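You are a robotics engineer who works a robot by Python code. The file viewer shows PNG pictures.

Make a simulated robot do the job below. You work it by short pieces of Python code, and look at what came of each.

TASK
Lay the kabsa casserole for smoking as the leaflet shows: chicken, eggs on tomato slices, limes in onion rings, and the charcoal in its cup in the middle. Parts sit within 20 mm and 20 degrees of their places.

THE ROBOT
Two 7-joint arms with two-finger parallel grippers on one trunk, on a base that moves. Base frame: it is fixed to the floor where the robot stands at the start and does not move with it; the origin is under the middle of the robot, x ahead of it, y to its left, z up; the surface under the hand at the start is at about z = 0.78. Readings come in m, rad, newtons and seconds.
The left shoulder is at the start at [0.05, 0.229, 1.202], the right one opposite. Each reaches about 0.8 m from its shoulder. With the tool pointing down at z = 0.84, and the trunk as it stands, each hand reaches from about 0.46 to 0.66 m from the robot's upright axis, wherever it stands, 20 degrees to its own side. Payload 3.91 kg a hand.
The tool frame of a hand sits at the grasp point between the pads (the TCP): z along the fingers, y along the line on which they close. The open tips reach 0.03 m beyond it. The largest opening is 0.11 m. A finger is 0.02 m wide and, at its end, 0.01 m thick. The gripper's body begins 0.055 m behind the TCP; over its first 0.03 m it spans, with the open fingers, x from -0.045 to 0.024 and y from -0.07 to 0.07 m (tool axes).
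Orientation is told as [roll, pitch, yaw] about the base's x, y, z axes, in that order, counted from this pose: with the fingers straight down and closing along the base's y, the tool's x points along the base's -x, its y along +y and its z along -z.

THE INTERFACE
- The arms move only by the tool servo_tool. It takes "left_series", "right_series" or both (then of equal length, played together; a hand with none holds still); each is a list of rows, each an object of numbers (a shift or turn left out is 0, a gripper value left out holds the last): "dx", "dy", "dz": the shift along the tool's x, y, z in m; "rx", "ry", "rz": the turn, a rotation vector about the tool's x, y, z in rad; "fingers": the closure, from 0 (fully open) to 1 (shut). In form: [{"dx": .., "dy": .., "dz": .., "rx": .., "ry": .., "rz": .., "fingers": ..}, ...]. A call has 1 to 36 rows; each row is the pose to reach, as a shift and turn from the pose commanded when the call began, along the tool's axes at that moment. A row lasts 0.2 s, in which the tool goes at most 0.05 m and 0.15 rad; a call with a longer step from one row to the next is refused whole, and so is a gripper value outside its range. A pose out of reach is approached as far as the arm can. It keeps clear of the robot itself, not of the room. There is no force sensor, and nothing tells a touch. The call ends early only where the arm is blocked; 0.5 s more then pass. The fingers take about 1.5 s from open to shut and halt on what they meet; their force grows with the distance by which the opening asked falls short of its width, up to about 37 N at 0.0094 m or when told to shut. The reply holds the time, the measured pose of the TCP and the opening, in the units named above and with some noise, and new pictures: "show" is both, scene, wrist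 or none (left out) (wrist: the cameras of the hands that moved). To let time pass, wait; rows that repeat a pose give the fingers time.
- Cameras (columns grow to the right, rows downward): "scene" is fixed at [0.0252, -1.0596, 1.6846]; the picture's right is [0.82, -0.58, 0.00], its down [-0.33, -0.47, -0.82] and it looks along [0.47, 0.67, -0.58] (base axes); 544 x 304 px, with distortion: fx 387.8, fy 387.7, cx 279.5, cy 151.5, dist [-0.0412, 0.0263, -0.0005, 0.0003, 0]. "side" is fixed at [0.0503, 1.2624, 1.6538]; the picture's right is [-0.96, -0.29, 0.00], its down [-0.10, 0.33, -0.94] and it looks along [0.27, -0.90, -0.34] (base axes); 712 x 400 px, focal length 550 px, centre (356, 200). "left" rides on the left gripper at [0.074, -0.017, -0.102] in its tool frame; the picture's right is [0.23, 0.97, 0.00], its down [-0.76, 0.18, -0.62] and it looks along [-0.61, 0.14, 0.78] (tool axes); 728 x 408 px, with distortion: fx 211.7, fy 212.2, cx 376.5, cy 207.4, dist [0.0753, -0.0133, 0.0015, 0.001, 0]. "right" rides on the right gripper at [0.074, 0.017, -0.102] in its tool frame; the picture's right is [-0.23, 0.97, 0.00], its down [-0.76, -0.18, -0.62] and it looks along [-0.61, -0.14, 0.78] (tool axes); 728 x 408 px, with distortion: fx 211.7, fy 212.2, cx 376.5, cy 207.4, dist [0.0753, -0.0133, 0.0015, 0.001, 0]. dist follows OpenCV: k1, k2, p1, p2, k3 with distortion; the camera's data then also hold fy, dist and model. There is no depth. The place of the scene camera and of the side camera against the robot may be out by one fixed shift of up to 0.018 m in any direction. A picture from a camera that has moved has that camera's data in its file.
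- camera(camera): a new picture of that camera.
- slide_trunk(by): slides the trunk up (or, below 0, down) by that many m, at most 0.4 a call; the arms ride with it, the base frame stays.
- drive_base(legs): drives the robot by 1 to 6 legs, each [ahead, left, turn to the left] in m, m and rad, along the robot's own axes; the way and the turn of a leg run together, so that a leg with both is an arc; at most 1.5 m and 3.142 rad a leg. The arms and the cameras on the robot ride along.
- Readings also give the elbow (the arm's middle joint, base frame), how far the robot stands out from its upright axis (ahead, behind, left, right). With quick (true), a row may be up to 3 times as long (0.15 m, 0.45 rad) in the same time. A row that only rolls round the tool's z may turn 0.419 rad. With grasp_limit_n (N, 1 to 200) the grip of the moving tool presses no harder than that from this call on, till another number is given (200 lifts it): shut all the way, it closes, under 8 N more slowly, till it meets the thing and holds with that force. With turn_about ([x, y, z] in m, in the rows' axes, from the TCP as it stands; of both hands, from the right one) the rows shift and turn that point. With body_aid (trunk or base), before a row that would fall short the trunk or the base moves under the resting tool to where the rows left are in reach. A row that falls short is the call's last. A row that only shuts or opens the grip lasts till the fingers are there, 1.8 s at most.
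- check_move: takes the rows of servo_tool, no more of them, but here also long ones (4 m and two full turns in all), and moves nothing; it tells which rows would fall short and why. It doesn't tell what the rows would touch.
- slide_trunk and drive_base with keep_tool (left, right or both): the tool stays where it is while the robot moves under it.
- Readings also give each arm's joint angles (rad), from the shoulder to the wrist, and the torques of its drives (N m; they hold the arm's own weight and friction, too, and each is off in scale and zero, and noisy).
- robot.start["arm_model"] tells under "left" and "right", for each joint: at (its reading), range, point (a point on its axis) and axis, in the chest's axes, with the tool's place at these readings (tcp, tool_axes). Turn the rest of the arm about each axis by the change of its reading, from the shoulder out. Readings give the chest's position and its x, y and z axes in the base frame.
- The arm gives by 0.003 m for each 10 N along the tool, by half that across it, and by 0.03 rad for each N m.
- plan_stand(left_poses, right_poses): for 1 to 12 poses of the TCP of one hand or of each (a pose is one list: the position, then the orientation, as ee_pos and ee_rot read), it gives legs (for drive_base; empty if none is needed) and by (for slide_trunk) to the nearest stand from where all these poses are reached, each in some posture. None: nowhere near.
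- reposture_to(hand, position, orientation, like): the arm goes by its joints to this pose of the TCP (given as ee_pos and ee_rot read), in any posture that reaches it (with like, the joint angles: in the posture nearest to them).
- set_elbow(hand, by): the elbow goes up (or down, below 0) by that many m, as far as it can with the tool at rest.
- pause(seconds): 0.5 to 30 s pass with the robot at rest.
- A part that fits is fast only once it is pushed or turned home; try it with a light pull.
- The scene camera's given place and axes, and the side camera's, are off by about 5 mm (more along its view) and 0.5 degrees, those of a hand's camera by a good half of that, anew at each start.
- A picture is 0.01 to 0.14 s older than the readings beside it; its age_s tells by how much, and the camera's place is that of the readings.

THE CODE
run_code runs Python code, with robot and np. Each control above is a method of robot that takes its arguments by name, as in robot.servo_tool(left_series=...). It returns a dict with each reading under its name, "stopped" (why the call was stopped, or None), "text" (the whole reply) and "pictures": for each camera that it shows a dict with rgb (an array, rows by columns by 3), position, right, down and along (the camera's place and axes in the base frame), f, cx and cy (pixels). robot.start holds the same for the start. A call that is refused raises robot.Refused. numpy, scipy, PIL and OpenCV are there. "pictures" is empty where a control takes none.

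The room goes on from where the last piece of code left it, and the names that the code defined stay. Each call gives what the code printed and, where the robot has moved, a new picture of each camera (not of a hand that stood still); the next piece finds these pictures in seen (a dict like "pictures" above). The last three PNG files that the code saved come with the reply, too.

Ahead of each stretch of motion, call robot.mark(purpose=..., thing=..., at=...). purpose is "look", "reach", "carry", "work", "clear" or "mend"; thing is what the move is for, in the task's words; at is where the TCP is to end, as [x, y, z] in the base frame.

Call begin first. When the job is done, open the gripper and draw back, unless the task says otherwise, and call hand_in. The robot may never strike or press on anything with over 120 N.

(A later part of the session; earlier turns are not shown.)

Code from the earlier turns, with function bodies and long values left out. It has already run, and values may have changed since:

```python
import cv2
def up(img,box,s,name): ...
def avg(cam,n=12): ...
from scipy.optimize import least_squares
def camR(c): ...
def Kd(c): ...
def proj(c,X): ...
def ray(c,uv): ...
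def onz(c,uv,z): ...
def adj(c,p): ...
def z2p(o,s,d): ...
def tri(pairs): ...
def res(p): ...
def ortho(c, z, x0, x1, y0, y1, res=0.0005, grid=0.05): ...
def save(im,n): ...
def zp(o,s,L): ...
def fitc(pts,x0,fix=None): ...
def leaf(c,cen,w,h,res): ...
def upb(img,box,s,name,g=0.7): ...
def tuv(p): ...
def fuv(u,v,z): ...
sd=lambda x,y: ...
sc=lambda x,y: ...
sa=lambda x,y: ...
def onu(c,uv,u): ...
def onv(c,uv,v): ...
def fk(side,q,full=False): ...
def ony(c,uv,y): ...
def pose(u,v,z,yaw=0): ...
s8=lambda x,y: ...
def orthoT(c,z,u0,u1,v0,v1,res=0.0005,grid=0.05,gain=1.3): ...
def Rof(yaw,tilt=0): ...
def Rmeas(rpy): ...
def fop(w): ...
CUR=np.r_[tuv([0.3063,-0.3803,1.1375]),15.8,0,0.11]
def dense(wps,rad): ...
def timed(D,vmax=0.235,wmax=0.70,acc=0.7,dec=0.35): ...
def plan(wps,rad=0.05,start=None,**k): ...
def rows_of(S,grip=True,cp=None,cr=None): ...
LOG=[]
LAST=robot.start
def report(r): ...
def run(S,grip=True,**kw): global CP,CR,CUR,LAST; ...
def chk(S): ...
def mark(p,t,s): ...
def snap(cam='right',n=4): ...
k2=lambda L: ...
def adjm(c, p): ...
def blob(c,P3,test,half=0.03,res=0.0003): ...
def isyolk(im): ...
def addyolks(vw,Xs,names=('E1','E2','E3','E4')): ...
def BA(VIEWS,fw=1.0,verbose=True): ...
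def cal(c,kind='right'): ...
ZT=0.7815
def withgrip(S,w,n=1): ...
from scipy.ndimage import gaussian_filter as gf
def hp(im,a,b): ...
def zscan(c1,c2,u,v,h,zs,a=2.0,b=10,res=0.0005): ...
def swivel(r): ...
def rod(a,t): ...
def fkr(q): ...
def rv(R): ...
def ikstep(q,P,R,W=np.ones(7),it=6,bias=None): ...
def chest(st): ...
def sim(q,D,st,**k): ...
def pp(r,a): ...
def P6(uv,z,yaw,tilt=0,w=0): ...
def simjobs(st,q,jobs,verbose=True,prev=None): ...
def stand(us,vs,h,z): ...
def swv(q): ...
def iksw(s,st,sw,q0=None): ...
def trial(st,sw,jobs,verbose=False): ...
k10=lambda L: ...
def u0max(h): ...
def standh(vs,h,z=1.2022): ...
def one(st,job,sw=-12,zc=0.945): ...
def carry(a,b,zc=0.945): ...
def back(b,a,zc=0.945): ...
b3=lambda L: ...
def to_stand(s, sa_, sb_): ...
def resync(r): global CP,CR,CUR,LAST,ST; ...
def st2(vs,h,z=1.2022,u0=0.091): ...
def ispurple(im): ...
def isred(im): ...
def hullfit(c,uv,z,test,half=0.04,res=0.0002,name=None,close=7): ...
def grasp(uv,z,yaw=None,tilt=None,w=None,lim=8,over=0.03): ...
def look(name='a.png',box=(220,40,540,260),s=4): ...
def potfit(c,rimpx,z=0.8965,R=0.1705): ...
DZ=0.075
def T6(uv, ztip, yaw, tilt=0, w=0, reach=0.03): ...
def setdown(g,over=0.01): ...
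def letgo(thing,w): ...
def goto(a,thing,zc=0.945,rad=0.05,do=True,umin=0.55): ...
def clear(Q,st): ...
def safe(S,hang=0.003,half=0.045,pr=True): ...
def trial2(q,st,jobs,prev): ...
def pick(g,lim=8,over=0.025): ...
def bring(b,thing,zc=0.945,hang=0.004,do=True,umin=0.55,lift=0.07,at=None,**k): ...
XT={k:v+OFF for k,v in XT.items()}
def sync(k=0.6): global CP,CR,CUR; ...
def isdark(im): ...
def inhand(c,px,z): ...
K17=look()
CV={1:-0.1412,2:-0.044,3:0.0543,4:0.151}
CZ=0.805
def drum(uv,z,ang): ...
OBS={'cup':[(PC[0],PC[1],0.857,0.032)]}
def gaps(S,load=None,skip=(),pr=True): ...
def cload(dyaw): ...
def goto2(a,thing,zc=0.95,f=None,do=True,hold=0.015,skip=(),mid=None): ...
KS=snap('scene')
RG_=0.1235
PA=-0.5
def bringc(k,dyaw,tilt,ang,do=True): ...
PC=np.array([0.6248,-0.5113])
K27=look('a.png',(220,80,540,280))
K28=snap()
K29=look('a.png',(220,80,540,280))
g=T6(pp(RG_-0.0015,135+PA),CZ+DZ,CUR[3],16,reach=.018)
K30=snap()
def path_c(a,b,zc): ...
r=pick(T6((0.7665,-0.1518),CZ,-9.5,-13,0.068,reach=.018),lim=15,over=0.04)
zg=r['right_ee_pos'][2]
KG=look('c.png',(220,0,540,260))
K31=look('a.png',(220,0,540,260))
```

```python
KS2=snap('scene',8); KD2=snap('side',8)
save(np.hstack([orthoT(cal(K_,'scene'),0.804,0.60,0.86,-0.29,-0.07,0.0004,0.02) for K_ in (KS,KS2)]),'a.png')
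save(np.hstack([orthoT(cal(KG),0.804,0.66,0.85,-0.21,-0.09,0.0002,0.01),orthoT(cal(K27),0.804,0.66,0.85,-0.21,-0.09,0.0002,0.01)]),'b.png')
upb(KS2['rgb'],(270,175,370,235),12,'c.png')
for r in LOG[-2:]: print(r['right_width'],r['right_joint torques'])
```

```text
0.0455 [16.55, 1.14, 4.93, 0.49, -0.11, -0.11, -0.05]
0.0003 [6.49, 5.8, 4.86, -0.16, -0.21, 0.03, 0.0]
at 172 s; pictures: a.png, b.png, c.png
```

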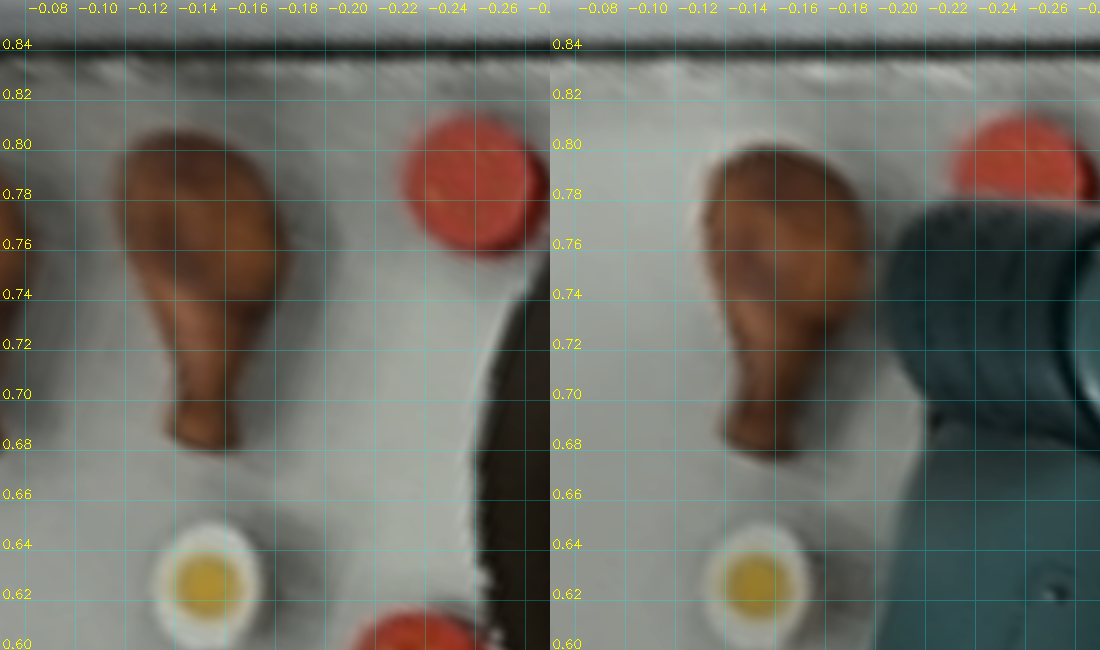

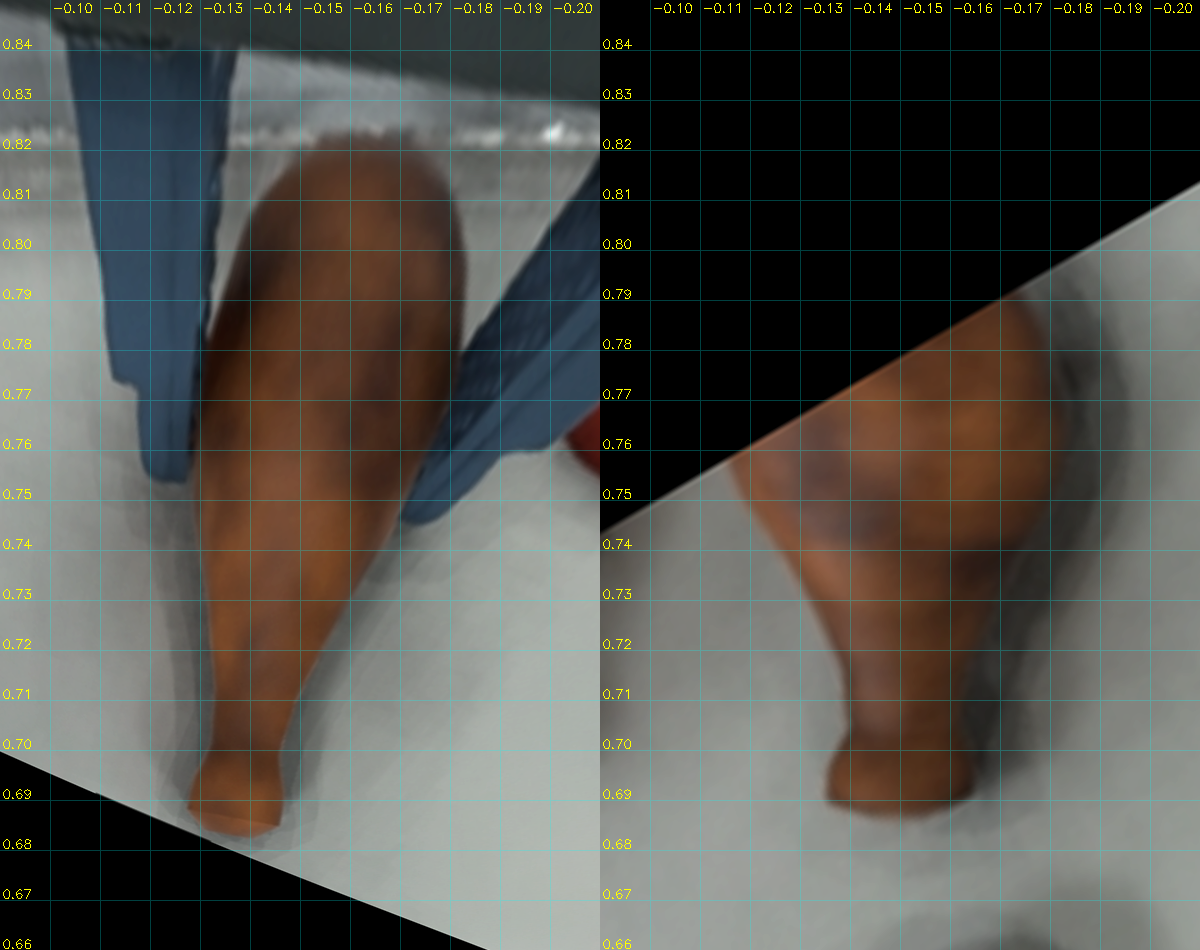

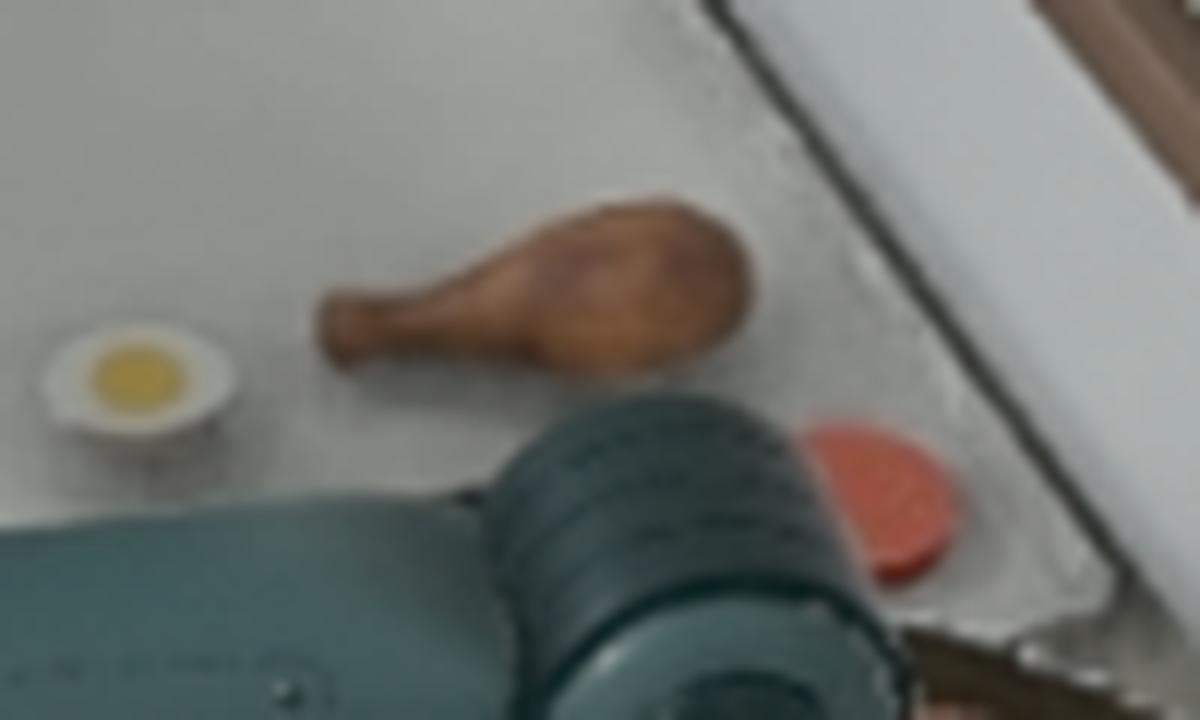

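```python
OBS['C1']=drum((0.765,-0.163),CZ,-13)
a=T6((0.766,-0.163),CZ+0.06,-13,-14,0.07,reach=.018); w=CUR+(a-CUR)*0.65; w[:3]=[0.63,-0.27,0.955]
S=plan([w,a],0.08); S[:,5]=0.07; ok=safe(S,0,0.05); g=gaps(S); assert ok and g>0.004
mark('mend','chicken',a); run(S)
K32=snap(); KS3=snap('scene'); save(np.hstack([orthoT(cal(K32),0.806,0.66,0.85,-0.22,-0.10,0.0002,0.01),orthoT(cal(K30),0.806,0.66,0.85,-0.22,-0.10,0.0002,0.01)]),'a.png')
```

```text
rows 18 ikerr 0.0001 margins [1.68 1.04 1.24 0.78 0.86 0.3  0.73] shelf,wall,low [0.04  0.098 0.109] rim 0.027 sw -10 | every row is in reach
   gaps [('P2', 0.019), ('pot', 0.026), ('C1', 0.034), ('lime90', 0.035)]
t=176.4 stop None tcp [ 0.7609 -0.1618  0.8819] err mm [-0.8  0.2 -0.6] rot err [ 0.001 -0.002 -0.001] w 0.0703 
   q [1.286, 0.639, -1.337, 1.107, -1.99, 1.361, -2.265] elbow [ 0.4588 -0.3077  1.0848] chest z 1.1526
at 176 s; pictures: scene, right, side, a.png
```

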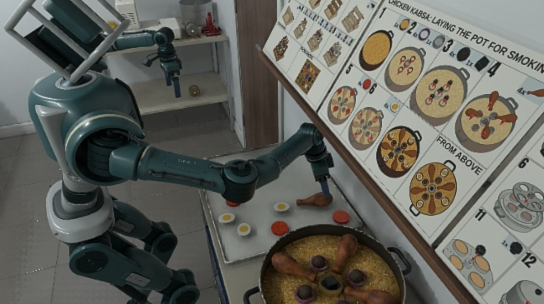

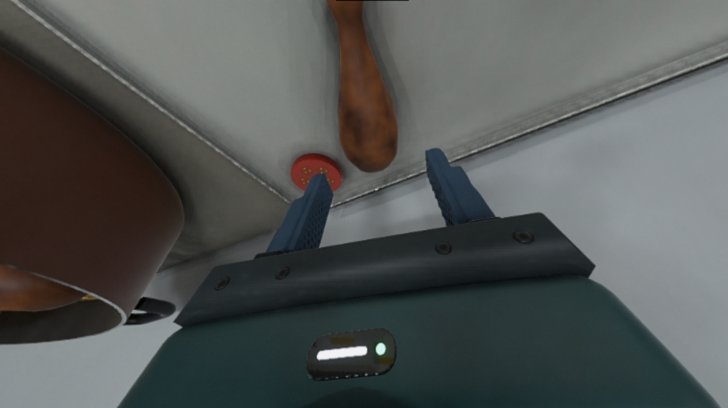

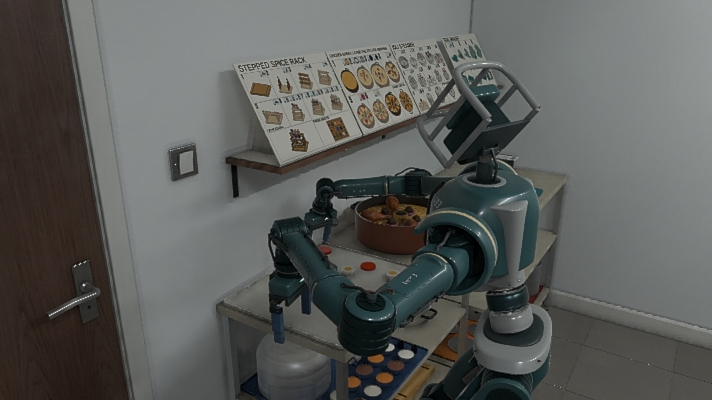

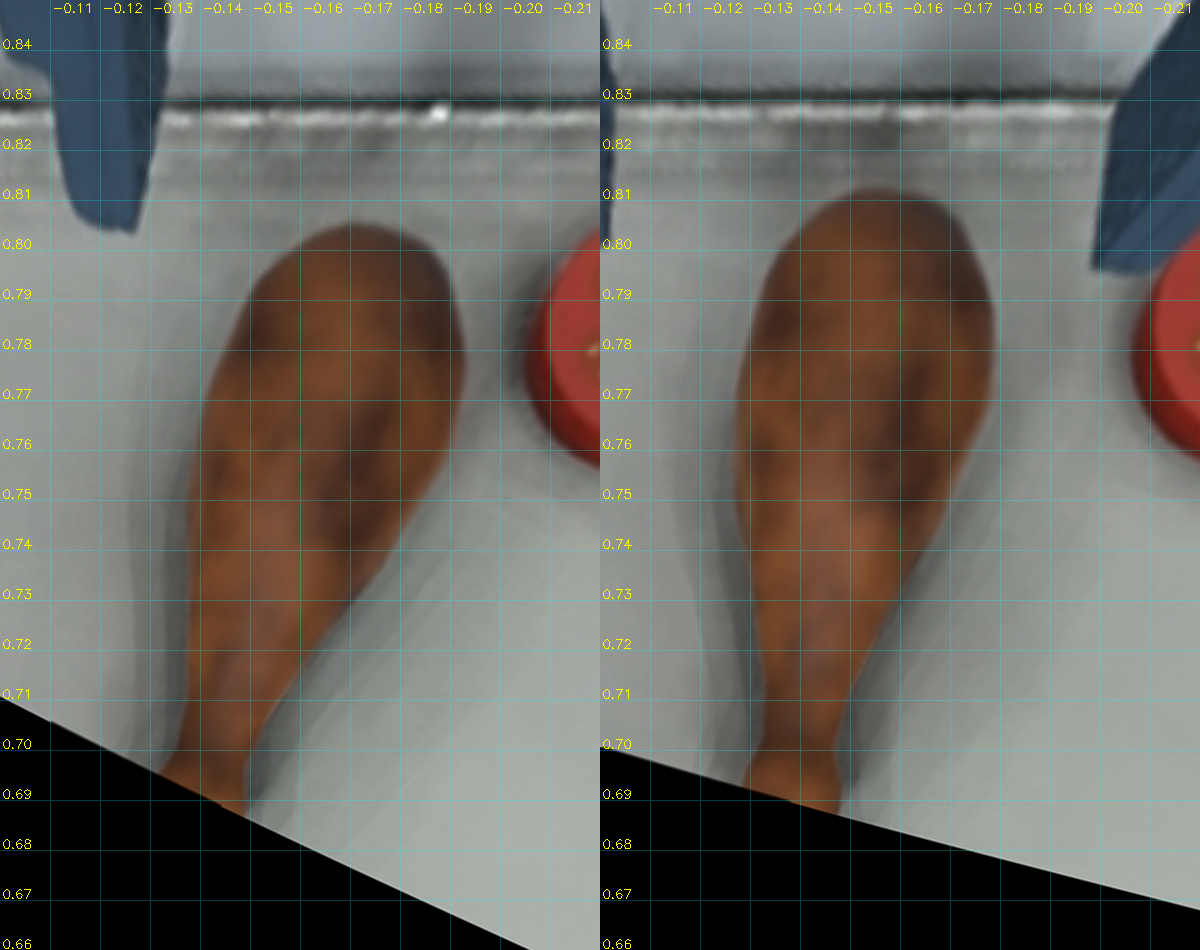

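```python
sync(); g=T6((0.7632,-0.1642),CZ-0.0065,-17,-14,0.07,reach=.018); mark('mend','chicken',g)
r=pick(g,lim=25,over=0.045); zg=r['right_ee_pos'][2]; assert 0.04<r['right_width']<0.056
KG=look('c.png',(220,0,540,260))
a=CUR.copy(); w1=a.copy(); w1[2]+=0.06; w1[0]-=0.005; w2=a.copy(); w2[:4]=[0.70,-0.2,0.915,-35]
S=plan([w1,w2],0.04,vmax=0.18,acc=0.4); ok=safe(S); assert ok
mark('carry','chicken',T6(pp(RG_,-135),CZ+DZ-0.0065,-135,-14,reach=.018)); run(S); K33=look('a.png',(220,0,540,260))
```

```text
t=179.0 stop None tcp [ 0.7592 -0.1626  0.8157] err mm [ 0.1  0.3 -0.3] rot err [ 0.     0.    -0.001] w 0.0446 
   q [1.194, 0.585, -1.367, 1.002, -2.03, 1.244, -2.21] elbow [ 0.4613 -0.2965  1.0607] chest z 1.1526
rows 6 ikerr 0.0001 margins [1.68 1.   1.2  1.   0.84 0.45 0.8 ] shelf,wall,low [0.061 0.1   0.046] rim 1.000 sw -9 | every row is in reach
t=180.7 stop None tcp [ 0.701  -0.201   0.9138] err mm [ 1.  -1.  -1.2] rot err [ 0.001 -0.004 -0.   ] w 0.0447 
   q [1.288, 0.85, -1.314, 1.457, -2.002, 1.538, -1.768] elbow [ 0.4319 -0.3673  1.0946] chest z 1.1526
at 181 s; pictures: scene, right, side, c.png, a.png
```

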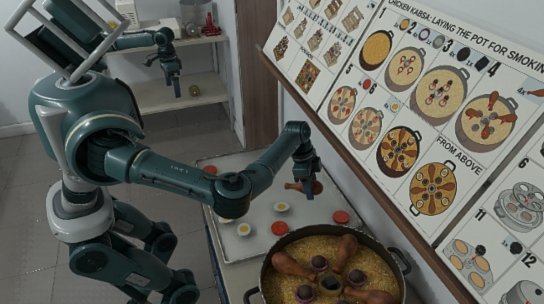

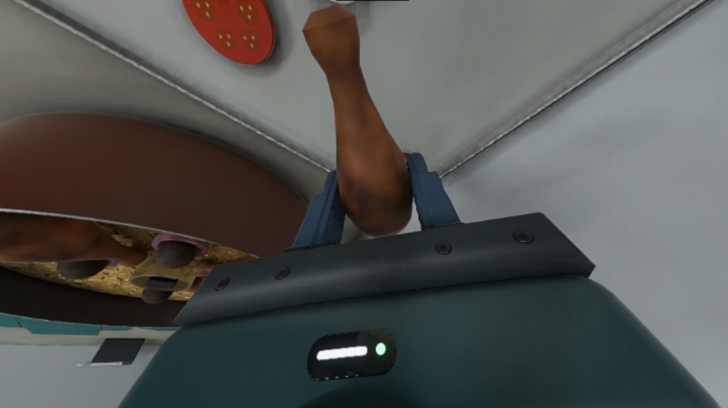

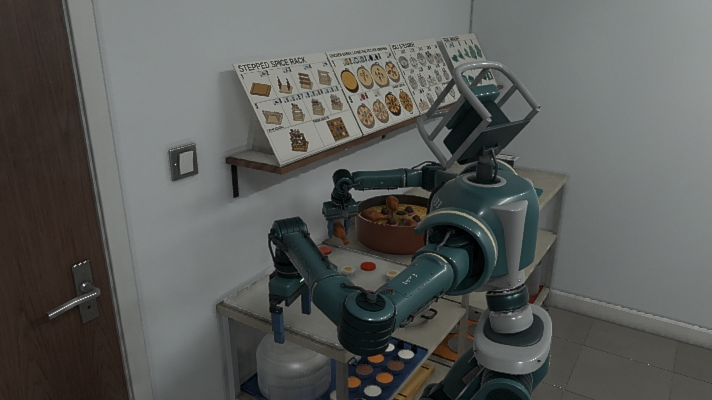

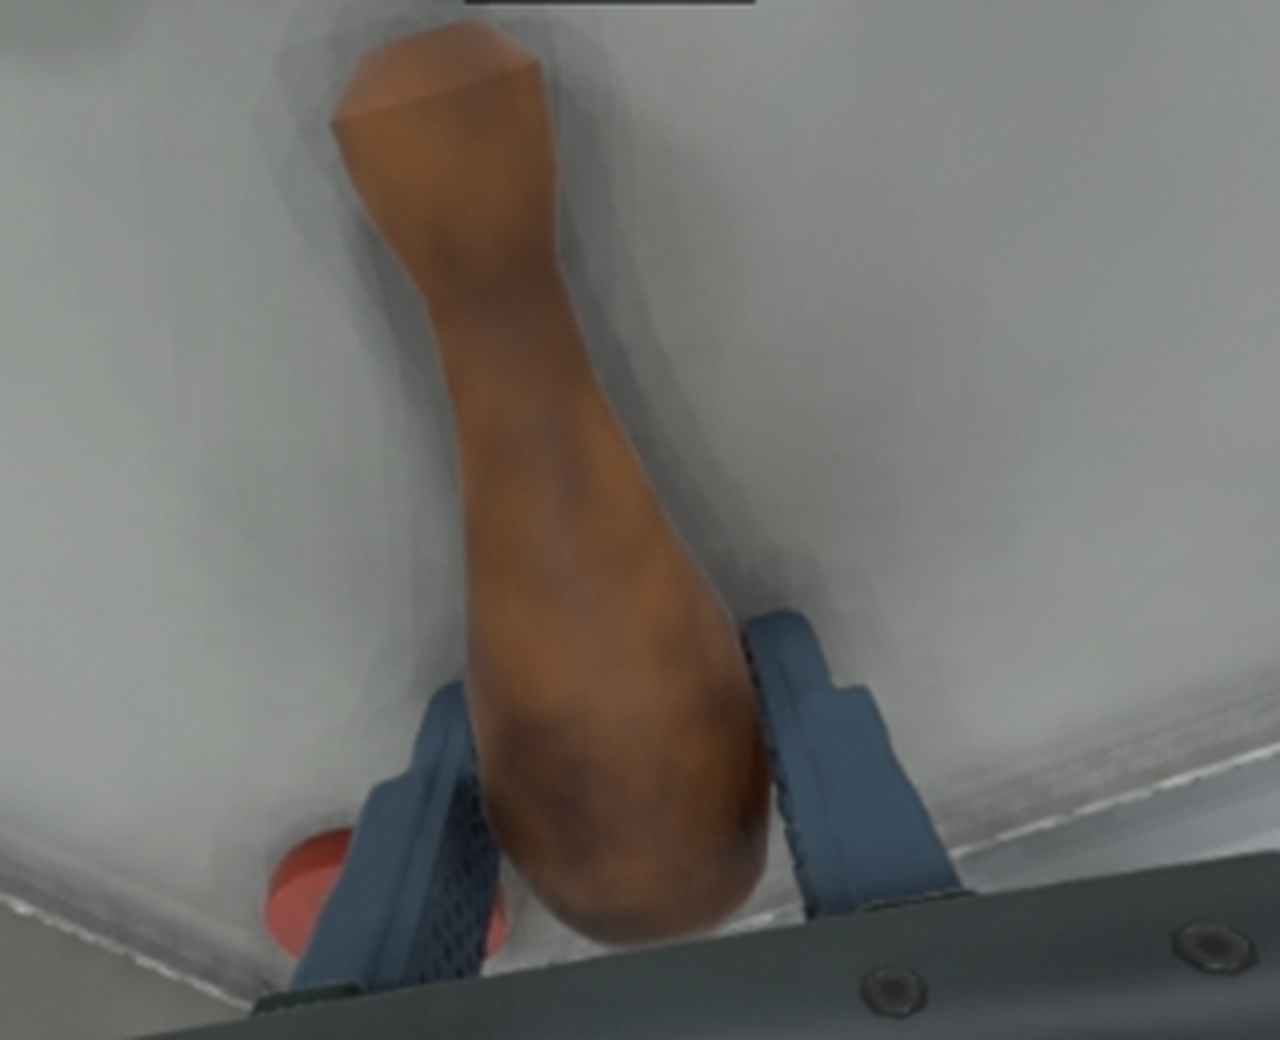

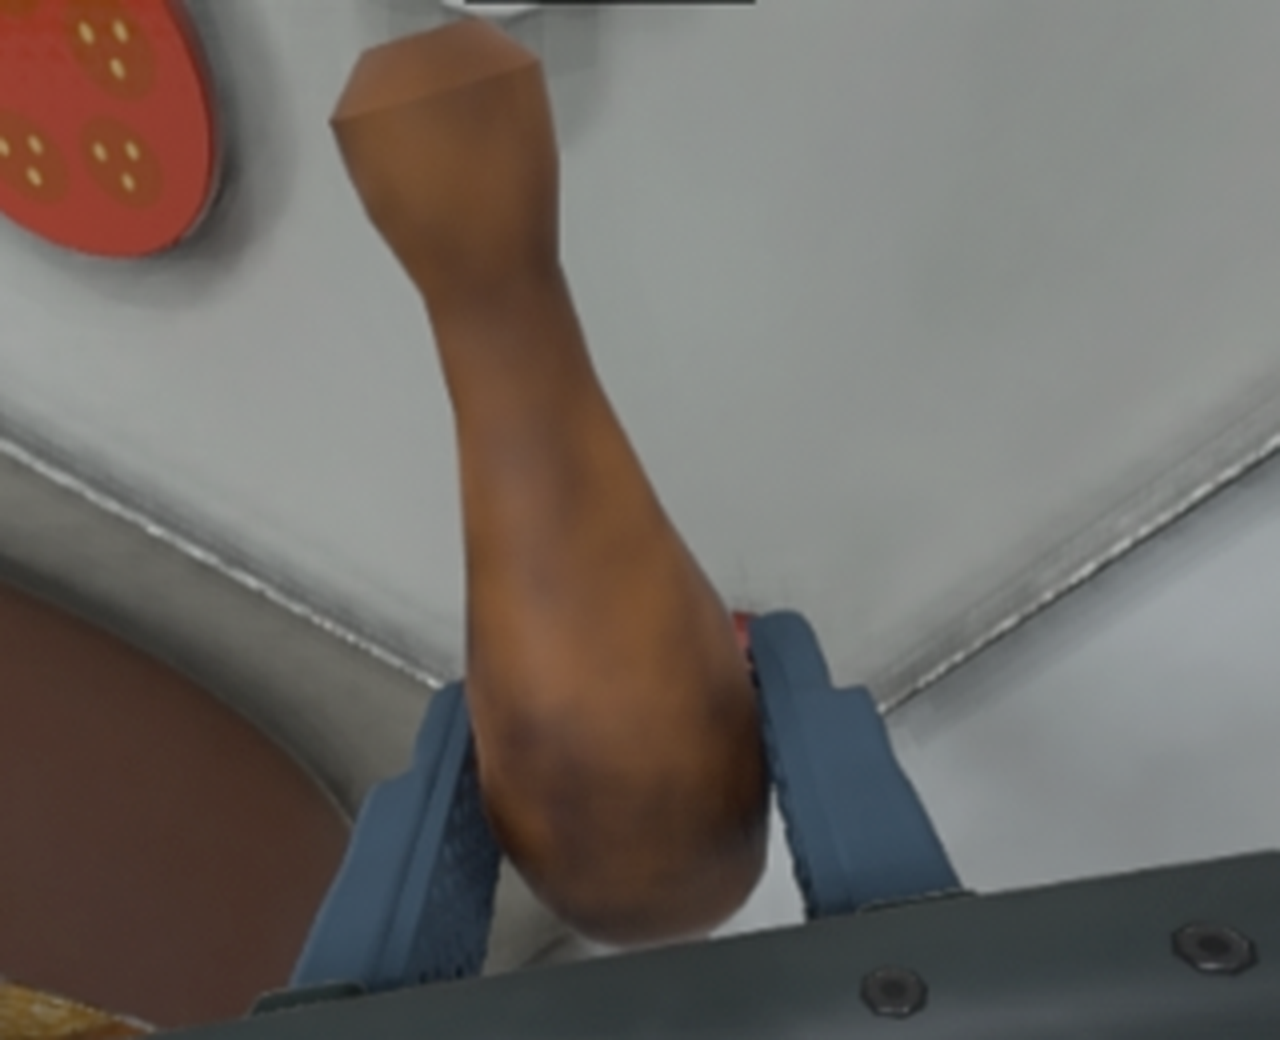

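```python
tipw=tuv(onz(cal(KG),zp((220,0),4,(432,72)),0.7905))[0]; rg=LOG[-2]; gp=tuv(np.array(rg['right_ee_pos'])+Rmeas(rg['right_ee_rot'])@[0,0,.018]); d=gp[:2]-tipw[:2]
print(tipw,gp,np.linalg.norm(d),np.degrees(np.arctan2(d[1],d[0])))
r1=0.038+np.linalg.norm(d); print(r1)
b=T6(pp(r1,-135+PA),CZ+DZ+0.057,-135+PA,-14,reach=.018); w=CUR+(b-CUR)*0.3; w[:3]=[0.645,-0.28,b[2]+0.002]
S=plan([w,b],0.06,dec=0.3); ok=safe(S,0.006); g=gaps(S,cload(0),skip=('C1',)); assert ok and g>0.006
run(S); K34=look('a.png',(220,0,540,260)); save(orthoT(cal(K34),LAST['right_ee_pos'][2]-zg+0.7915,PC[0]-.18,PC[0]+.02,PC[1]-.18,PC[1]+.02,0.00025,0.02),'b.png'); print(pp(.038,-135.5))
```

```text
[ 0.686  -0.1392  0.7905] [ 0.7633 -0.1639  0.7982] 0.08118081446841928 -17.694325863981927
0.11918081446841927
rows 16 ikerr 0.0002 margins [1.67 1.08 1.26 0.87 0.87 0.27 1.26] shelf,wall,low [0.03  0.154 0.108] rim 0.022 sw -2 | every row is in reach
   gaps [('pot', 0.018), ('lime180', 0.027), ('P2', 0.027), ('cup', 0.03)]
t=184.2 stop None tcp [ 0.5436 -0.5913  0.956 ] err mm [0.7 0.5 1.5] rot err [-0.002  0.004 -0.002] w 0.0447 
   q [1.178, 1.471, -1.164, 1.107, -1.817, 1.709, -0.983] elbow [ 0.285  -0.4821  1.1407] chest z 1.1526
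[ 0.5977 -0.5379]
at 184 s; pictures: scene, right, side, a.png, b.png
```

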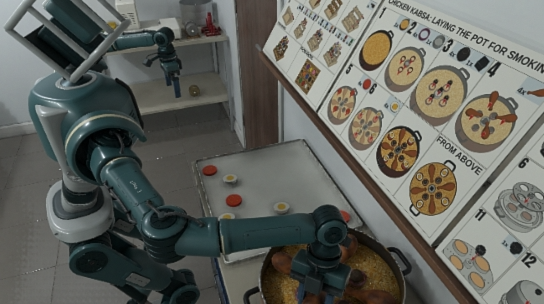

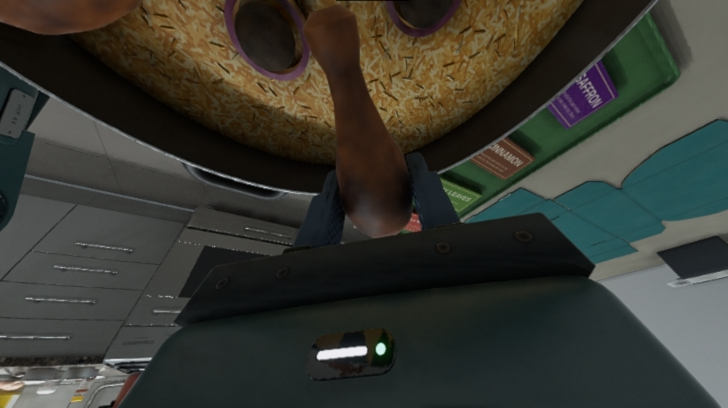

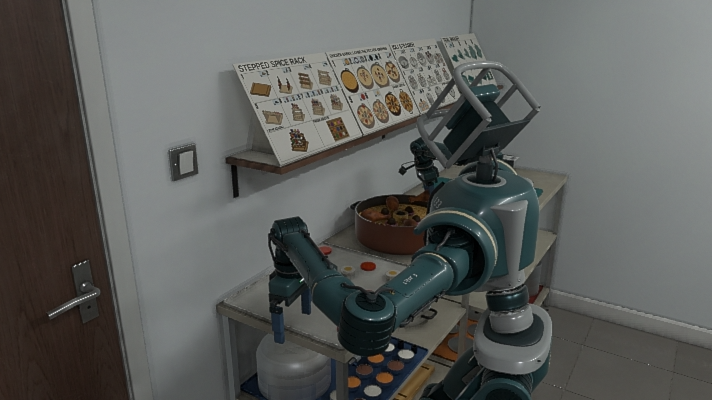

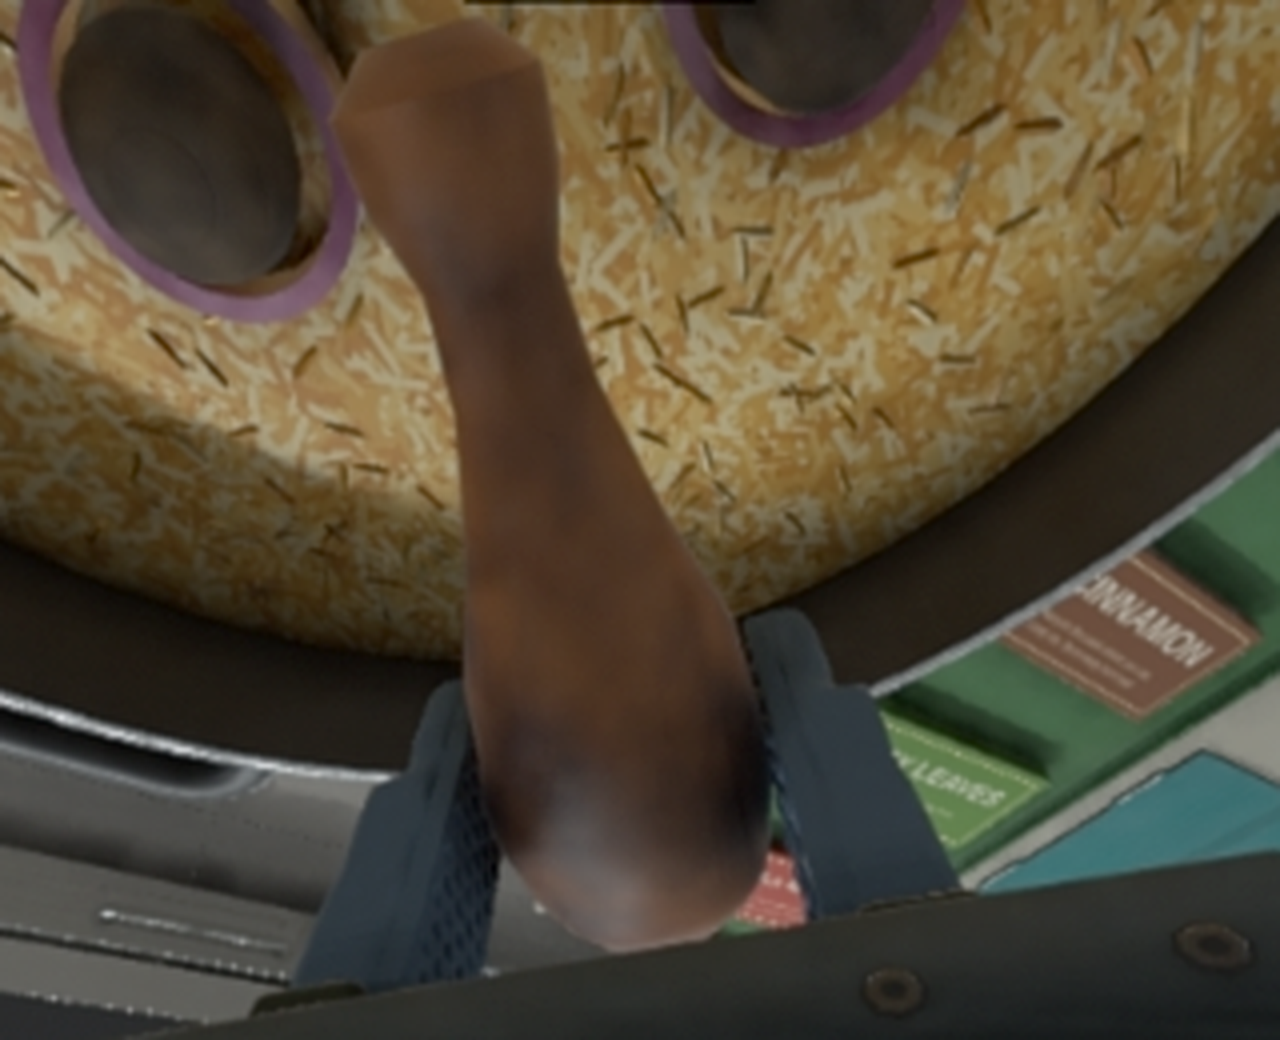

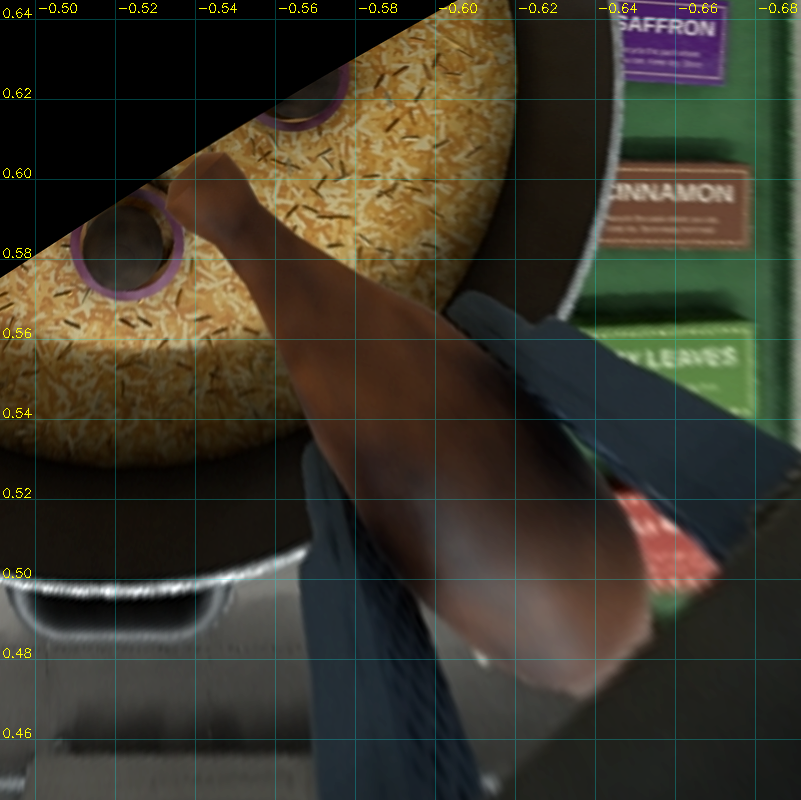

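```python
sync(); g=T6(pp(r1+0.0005,-135+PA),CZ+DZ,CUR[3],-14,reach=.018); g[2]=zg+DZ+0.0006
setdown(g,0.05); letgo('chicken',0.062); KP=look('c.png',(220,0,540,260))
del OBS['C1']; OBS['P1']=drum(pp(RG_,-135),CZ+DZ,-135)
def goto3(a,thing,mid,zc=0.957,f=0.6,do=True,hold=0.015,skip=(),rad=0.07):
    b=CUR.copy(); a=np.array(a,float); w1=b.copy(); w1[2]=zc; w2=b+(a-b)*f; w2[:3]=[mid[0],mid[1],zc]; w3=a.copy(); w3[2]+=0.02
    S=plan([w1,w2,w3,a],[0.025,rad,0.03]); i=int(np.argmax(S[:,2]>b[2]+hold)); S[:i+1,5]=b[5]; S[i+1:,5]=a[5]
    ok=safe(S,0.0,a[5]/2+0.015); g=gaps(S,skip=skip)
    if do:
        assert ok and g>0.002; mark('reach',thing,a); run(S)
goto3(T6(XT['T3'],ZT+0.045,-5,-11,0.07),'tomato slice',(0.64,-0.28),f=0.65)
K35=snap(); KS4=snap('scene'); t3=hullfit(cal(K35),XT['T3'],0.786,isred,half=0.045,name='a.png',close=15); print(XT['T3'])
save(orthoT(cal(KS4,'scene'),0.875,PC[0]-.19,PC[0]+.19,PC[1]-.12,PC[1]+.19,0.0004,0.02),'b.png')
```

```text
t=185.7 stop None tcp [ 0.5422 -0.5931  0.8911] err mm [-0.4 -1.  -0.2] rot err [-0.004  0.003  0.   ] w 0.0447 
   q [1.045, 1.443, -1.225, 1.068, -1.749, 1.527, -0.963] elbow [ 0.2924 -0.481   1.13  ] chest z 1.1526
t=186.5 stop None tcp [ 0.5422 -0.5931  0.891 ] err mm [-0.4 -1.  -0.3] rot err [-0.004  0.003  0.   ] w 0.0614 
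   q [1.045, 1.442, -1.225, 1.066, -1.749, 1.525, -0.965] elbow [ 0.2924 -0.481   1.13  ] chest z 1.1526
rows 20 ikerr 0.0001 margins [1.7  1.04 1.32 0.75 0.91 0.3  0.25] shelf,wall,low [0.033 0.064 0.053] rim 0.026 sw -12 | every row is in reach
   gaps [('P1', 0.005), ('P2', 0.023), ('pot', 0.024), ('lime90', 0.038)]
t=190.9 stop None tcp [ 0.7867 -0.2453  0.8549] err mm [-0.6  0.6 -1. ] rot err [ 0.001 -0.004  0.   ] w 0.0696 
   q [1.272, 0.642, -1.307, 0.78, -1.869, 1.279, -2.74] elbow [ 0.4595 -0.3106  1.0789] chest z 1.1512
  fit [ 0.7969 -0.243 ] axes mm [53.8 57.9] ang -14.8
[ 0.793  -0.2463  0.7896]
at 191 s; pictures: scene, right, side, c.png, a.png, b.png
```

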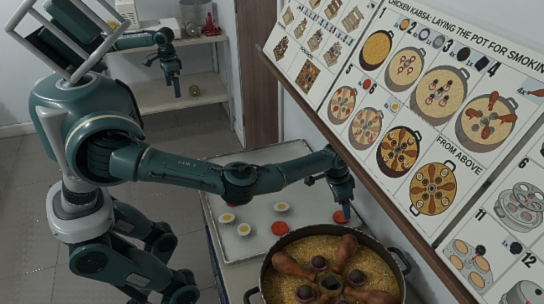

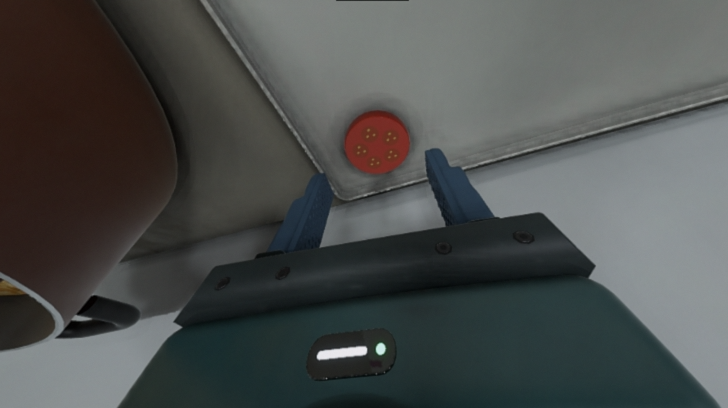

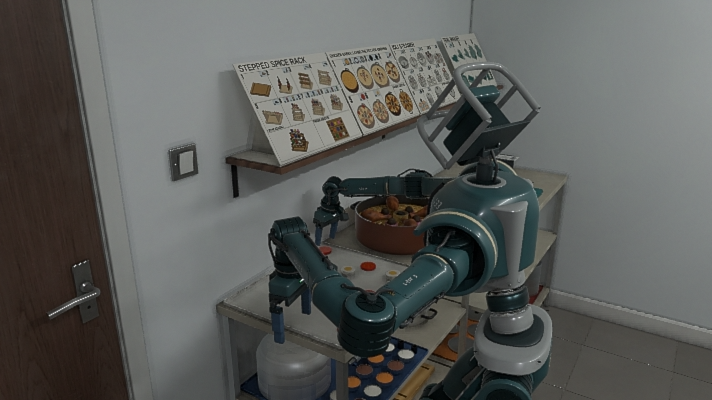

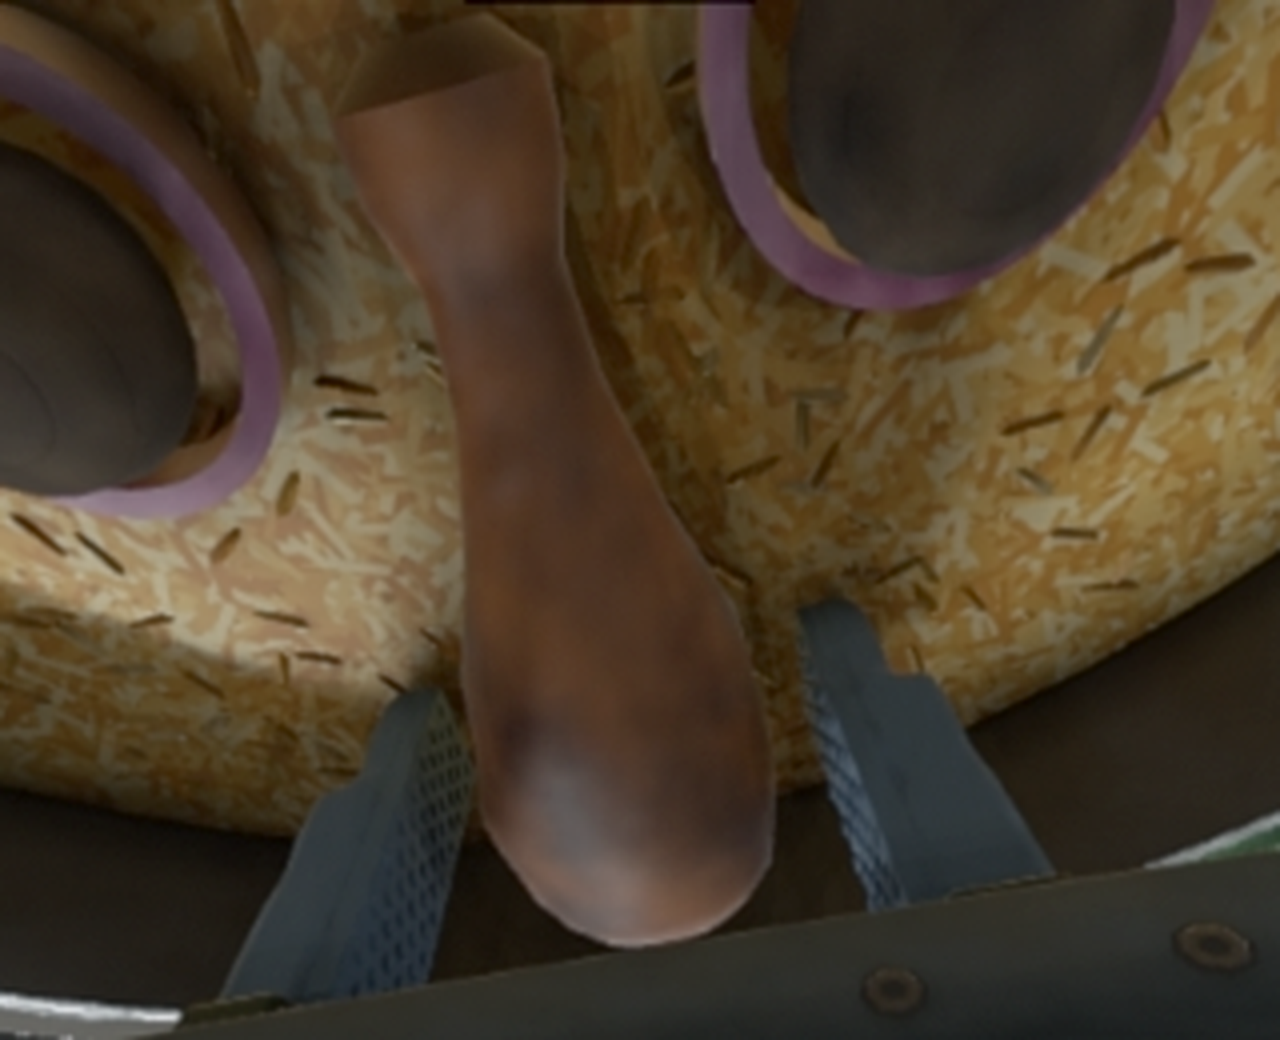

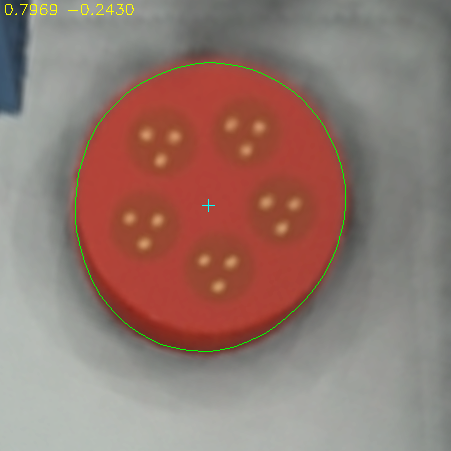

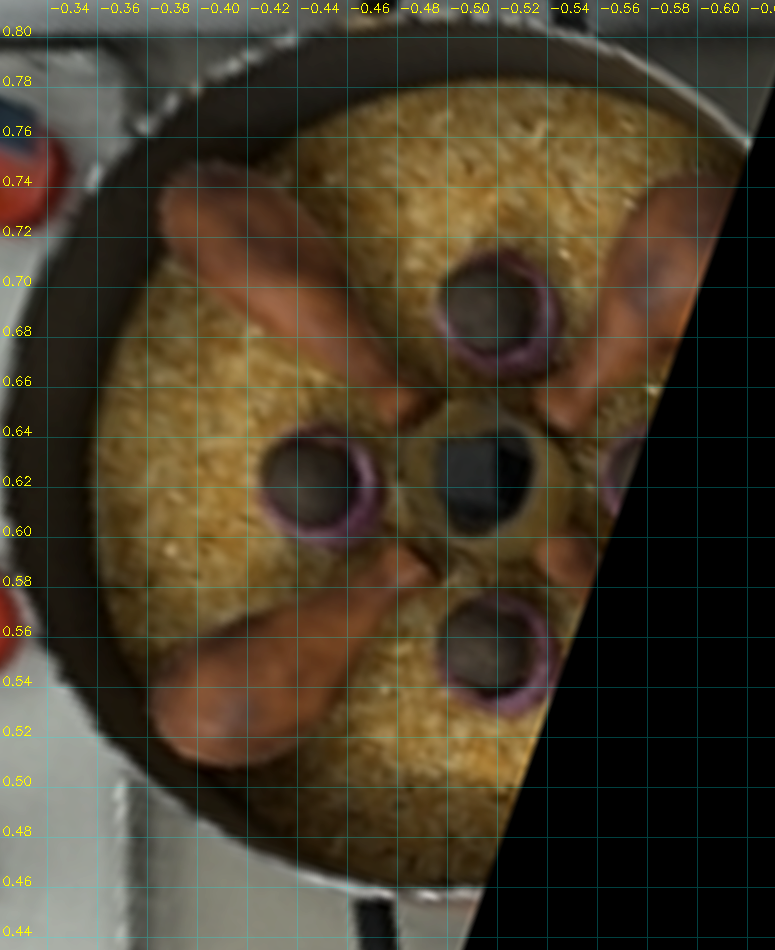

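```python
def seeds(c,uv,z=0.79):
    h=0.035; res=0.0002; im=orthoT(c,z,uv[0]-h,uv[0]+h,uv[1]-h,uv[1]+h,res,0,1.0); red=isred(cv2.GaussianBlur(im,(0,0),3))
    red=cv2.erode(cv2.morphologyEx(red.astype(np.uint8),cv2.MORPH_CLOSE,np.ones((41,41),np.uint8)),np.ones((25,25),np.uint8))>0
    g=im[...,1].astype(float); d=(gf(g,2)-gf(g,12))*red; w=np.clip(d-0.35*d.max(),0,None)>0
    ys,xs=np.nonzero(w); P=np.c_[xs,ys].astype(float)
    o=least_squares(lambda p:np.linalg.norm(P-p[:2],axis=1)-p[2],[*P.mean(0),70]).x
    return proj(c,fuv(uv[0]+h-o[1]*res,uv[1]+h-o[0]*res,z))[0],np.array([uv[0]+h-o[1]*res,uv[1]+h-o[0]*res]),o[2]*res
prs=[]
for K_ in (K35,K28,K27,K29,K17):
    c=cal(K_); px,uv,rr=seeds(c,(0.795,-0.245)); print(uv,round(rr,4),tuv(c['position'])); prs.append((c,px))
print(tuv(tri(prs)))
```

```text
[ 0.7961 -0.2425] 0.0144 [ 0.6977 -0.2194  0.9421]
[ 0.793  -0.2459] 0.0143 [ 0.805  -0.0627  1.0001]
[ 0.7952 -0.244 ] 0.0143 [ 0.7293 -0.4354  1.0788]
[ 0.7893 -0.2456] 0.0167 [ 0.5239 -0.3836  1.0715]
[ 0.7945 -0.2425] 0.0144 [ 0.7364 -0.5372  1.0381]
[ 0.7939 -0.2439  0.7901]
at 191 s; pictures: none, as the robot has not moved
```

```python
RT=0.1305
def tload(s):
    p=tuv(fuv(*s[:3])+Rof(s[3],s[4])@[0,0,.03]); return [(p[0]+.021*np.cos(a),p[1]+.021*np.sin(a),p[2]+.001,.006) for a in np.arange(0,6.28,.785)]
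def bring3(b,thing,mid,f=0.5,load=tload,lift=0.05,do=True,at=None,skip=(),zc=None,mids=None,rad=0.06):
    a=CUR.copy(); b=np.array(b,float); b[5]=0; w1=a.copy(); w1[2]+=lift; w2=a+(b-a)*f; w2[:3]=[mid[0],mid[1],b[2] if zc is None else zc]
    S=plan([w1,w2]+(mids or [])+[b],[0.04,rad]+[0.04]*len(mids or []),dec=0.3,acc=0.5); ok=safe(S,0.004); g=gaps(S,load,skip=skip)
    if do:
        assert ok and g>0.004; mark('carry',thing,b if at is None else at); run(S)
sync()
r=pick(T6((0.7953,-0.2435),ZT+0.004,-5,-11,0.07),lim=10); zg=r['right_ee_pos'][2]; assert 0.048<r['right_width']<0.058
KG=look('c.png')
bring3(T6(pp(RT,90+PA),0.916,-90+PA,-11),'tomato slice',(0.665,-0.265),f=0.6,at=T6(pp(RT,90+PA),0.861,-90,-11))
K36=look(); hullfit(cal(K36),pp(RT,90),LAST['right_ee_pos'][2]-zg+0.786,isred,half=0.045,name='b.png',close=15); print(pp(RT,90+PA))
```

```text
t=193.9 stop None tcp [ 0.7886 -0.2431  0.8158] err mm [-1.  -0.1  0.9] rot err [ 0.001  0.004 -0.004] w 0.0494 
   q [1.223, 0.567, -1.312, 0.644, -1.864, 1.201, -2.793] elbow [ 0.4637 -0.2891  1.0667] chest z 1.1512
rows 15 ikerr 0.0002 margins [1.67 0.99 1.25 0.64 0.94 0.31 0.22] shelf,wall,low [0.031 0.061 0.051] rim 0.014 sw -6 | every row is in reach
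   gaps [('pot', 0.013), ('wall', 0.037), ('lime90', 0.038), ('P3', 0.049)]
t=197.3 stop None tcp [ 0.6261 -0.3765  0.9445] err mm [ 0.1 -1.4 -0.9] rot err [ 0.    -0.002 -0.002] w 0.0253 
   q [1.255, 1.241, -1.222, 1.525, -1.85, 1.696, -1.131] elbow [ 0.3439 -0.4492  1.1197] chest z 1.1512
  fit [ 0.5808 -0.3822] axes mm [2.4 3.5] ang 55.3
[ 0.6259 -0.3808]
at 198 s; pictures: scene, right, side, c.png, a.png, b.png
```

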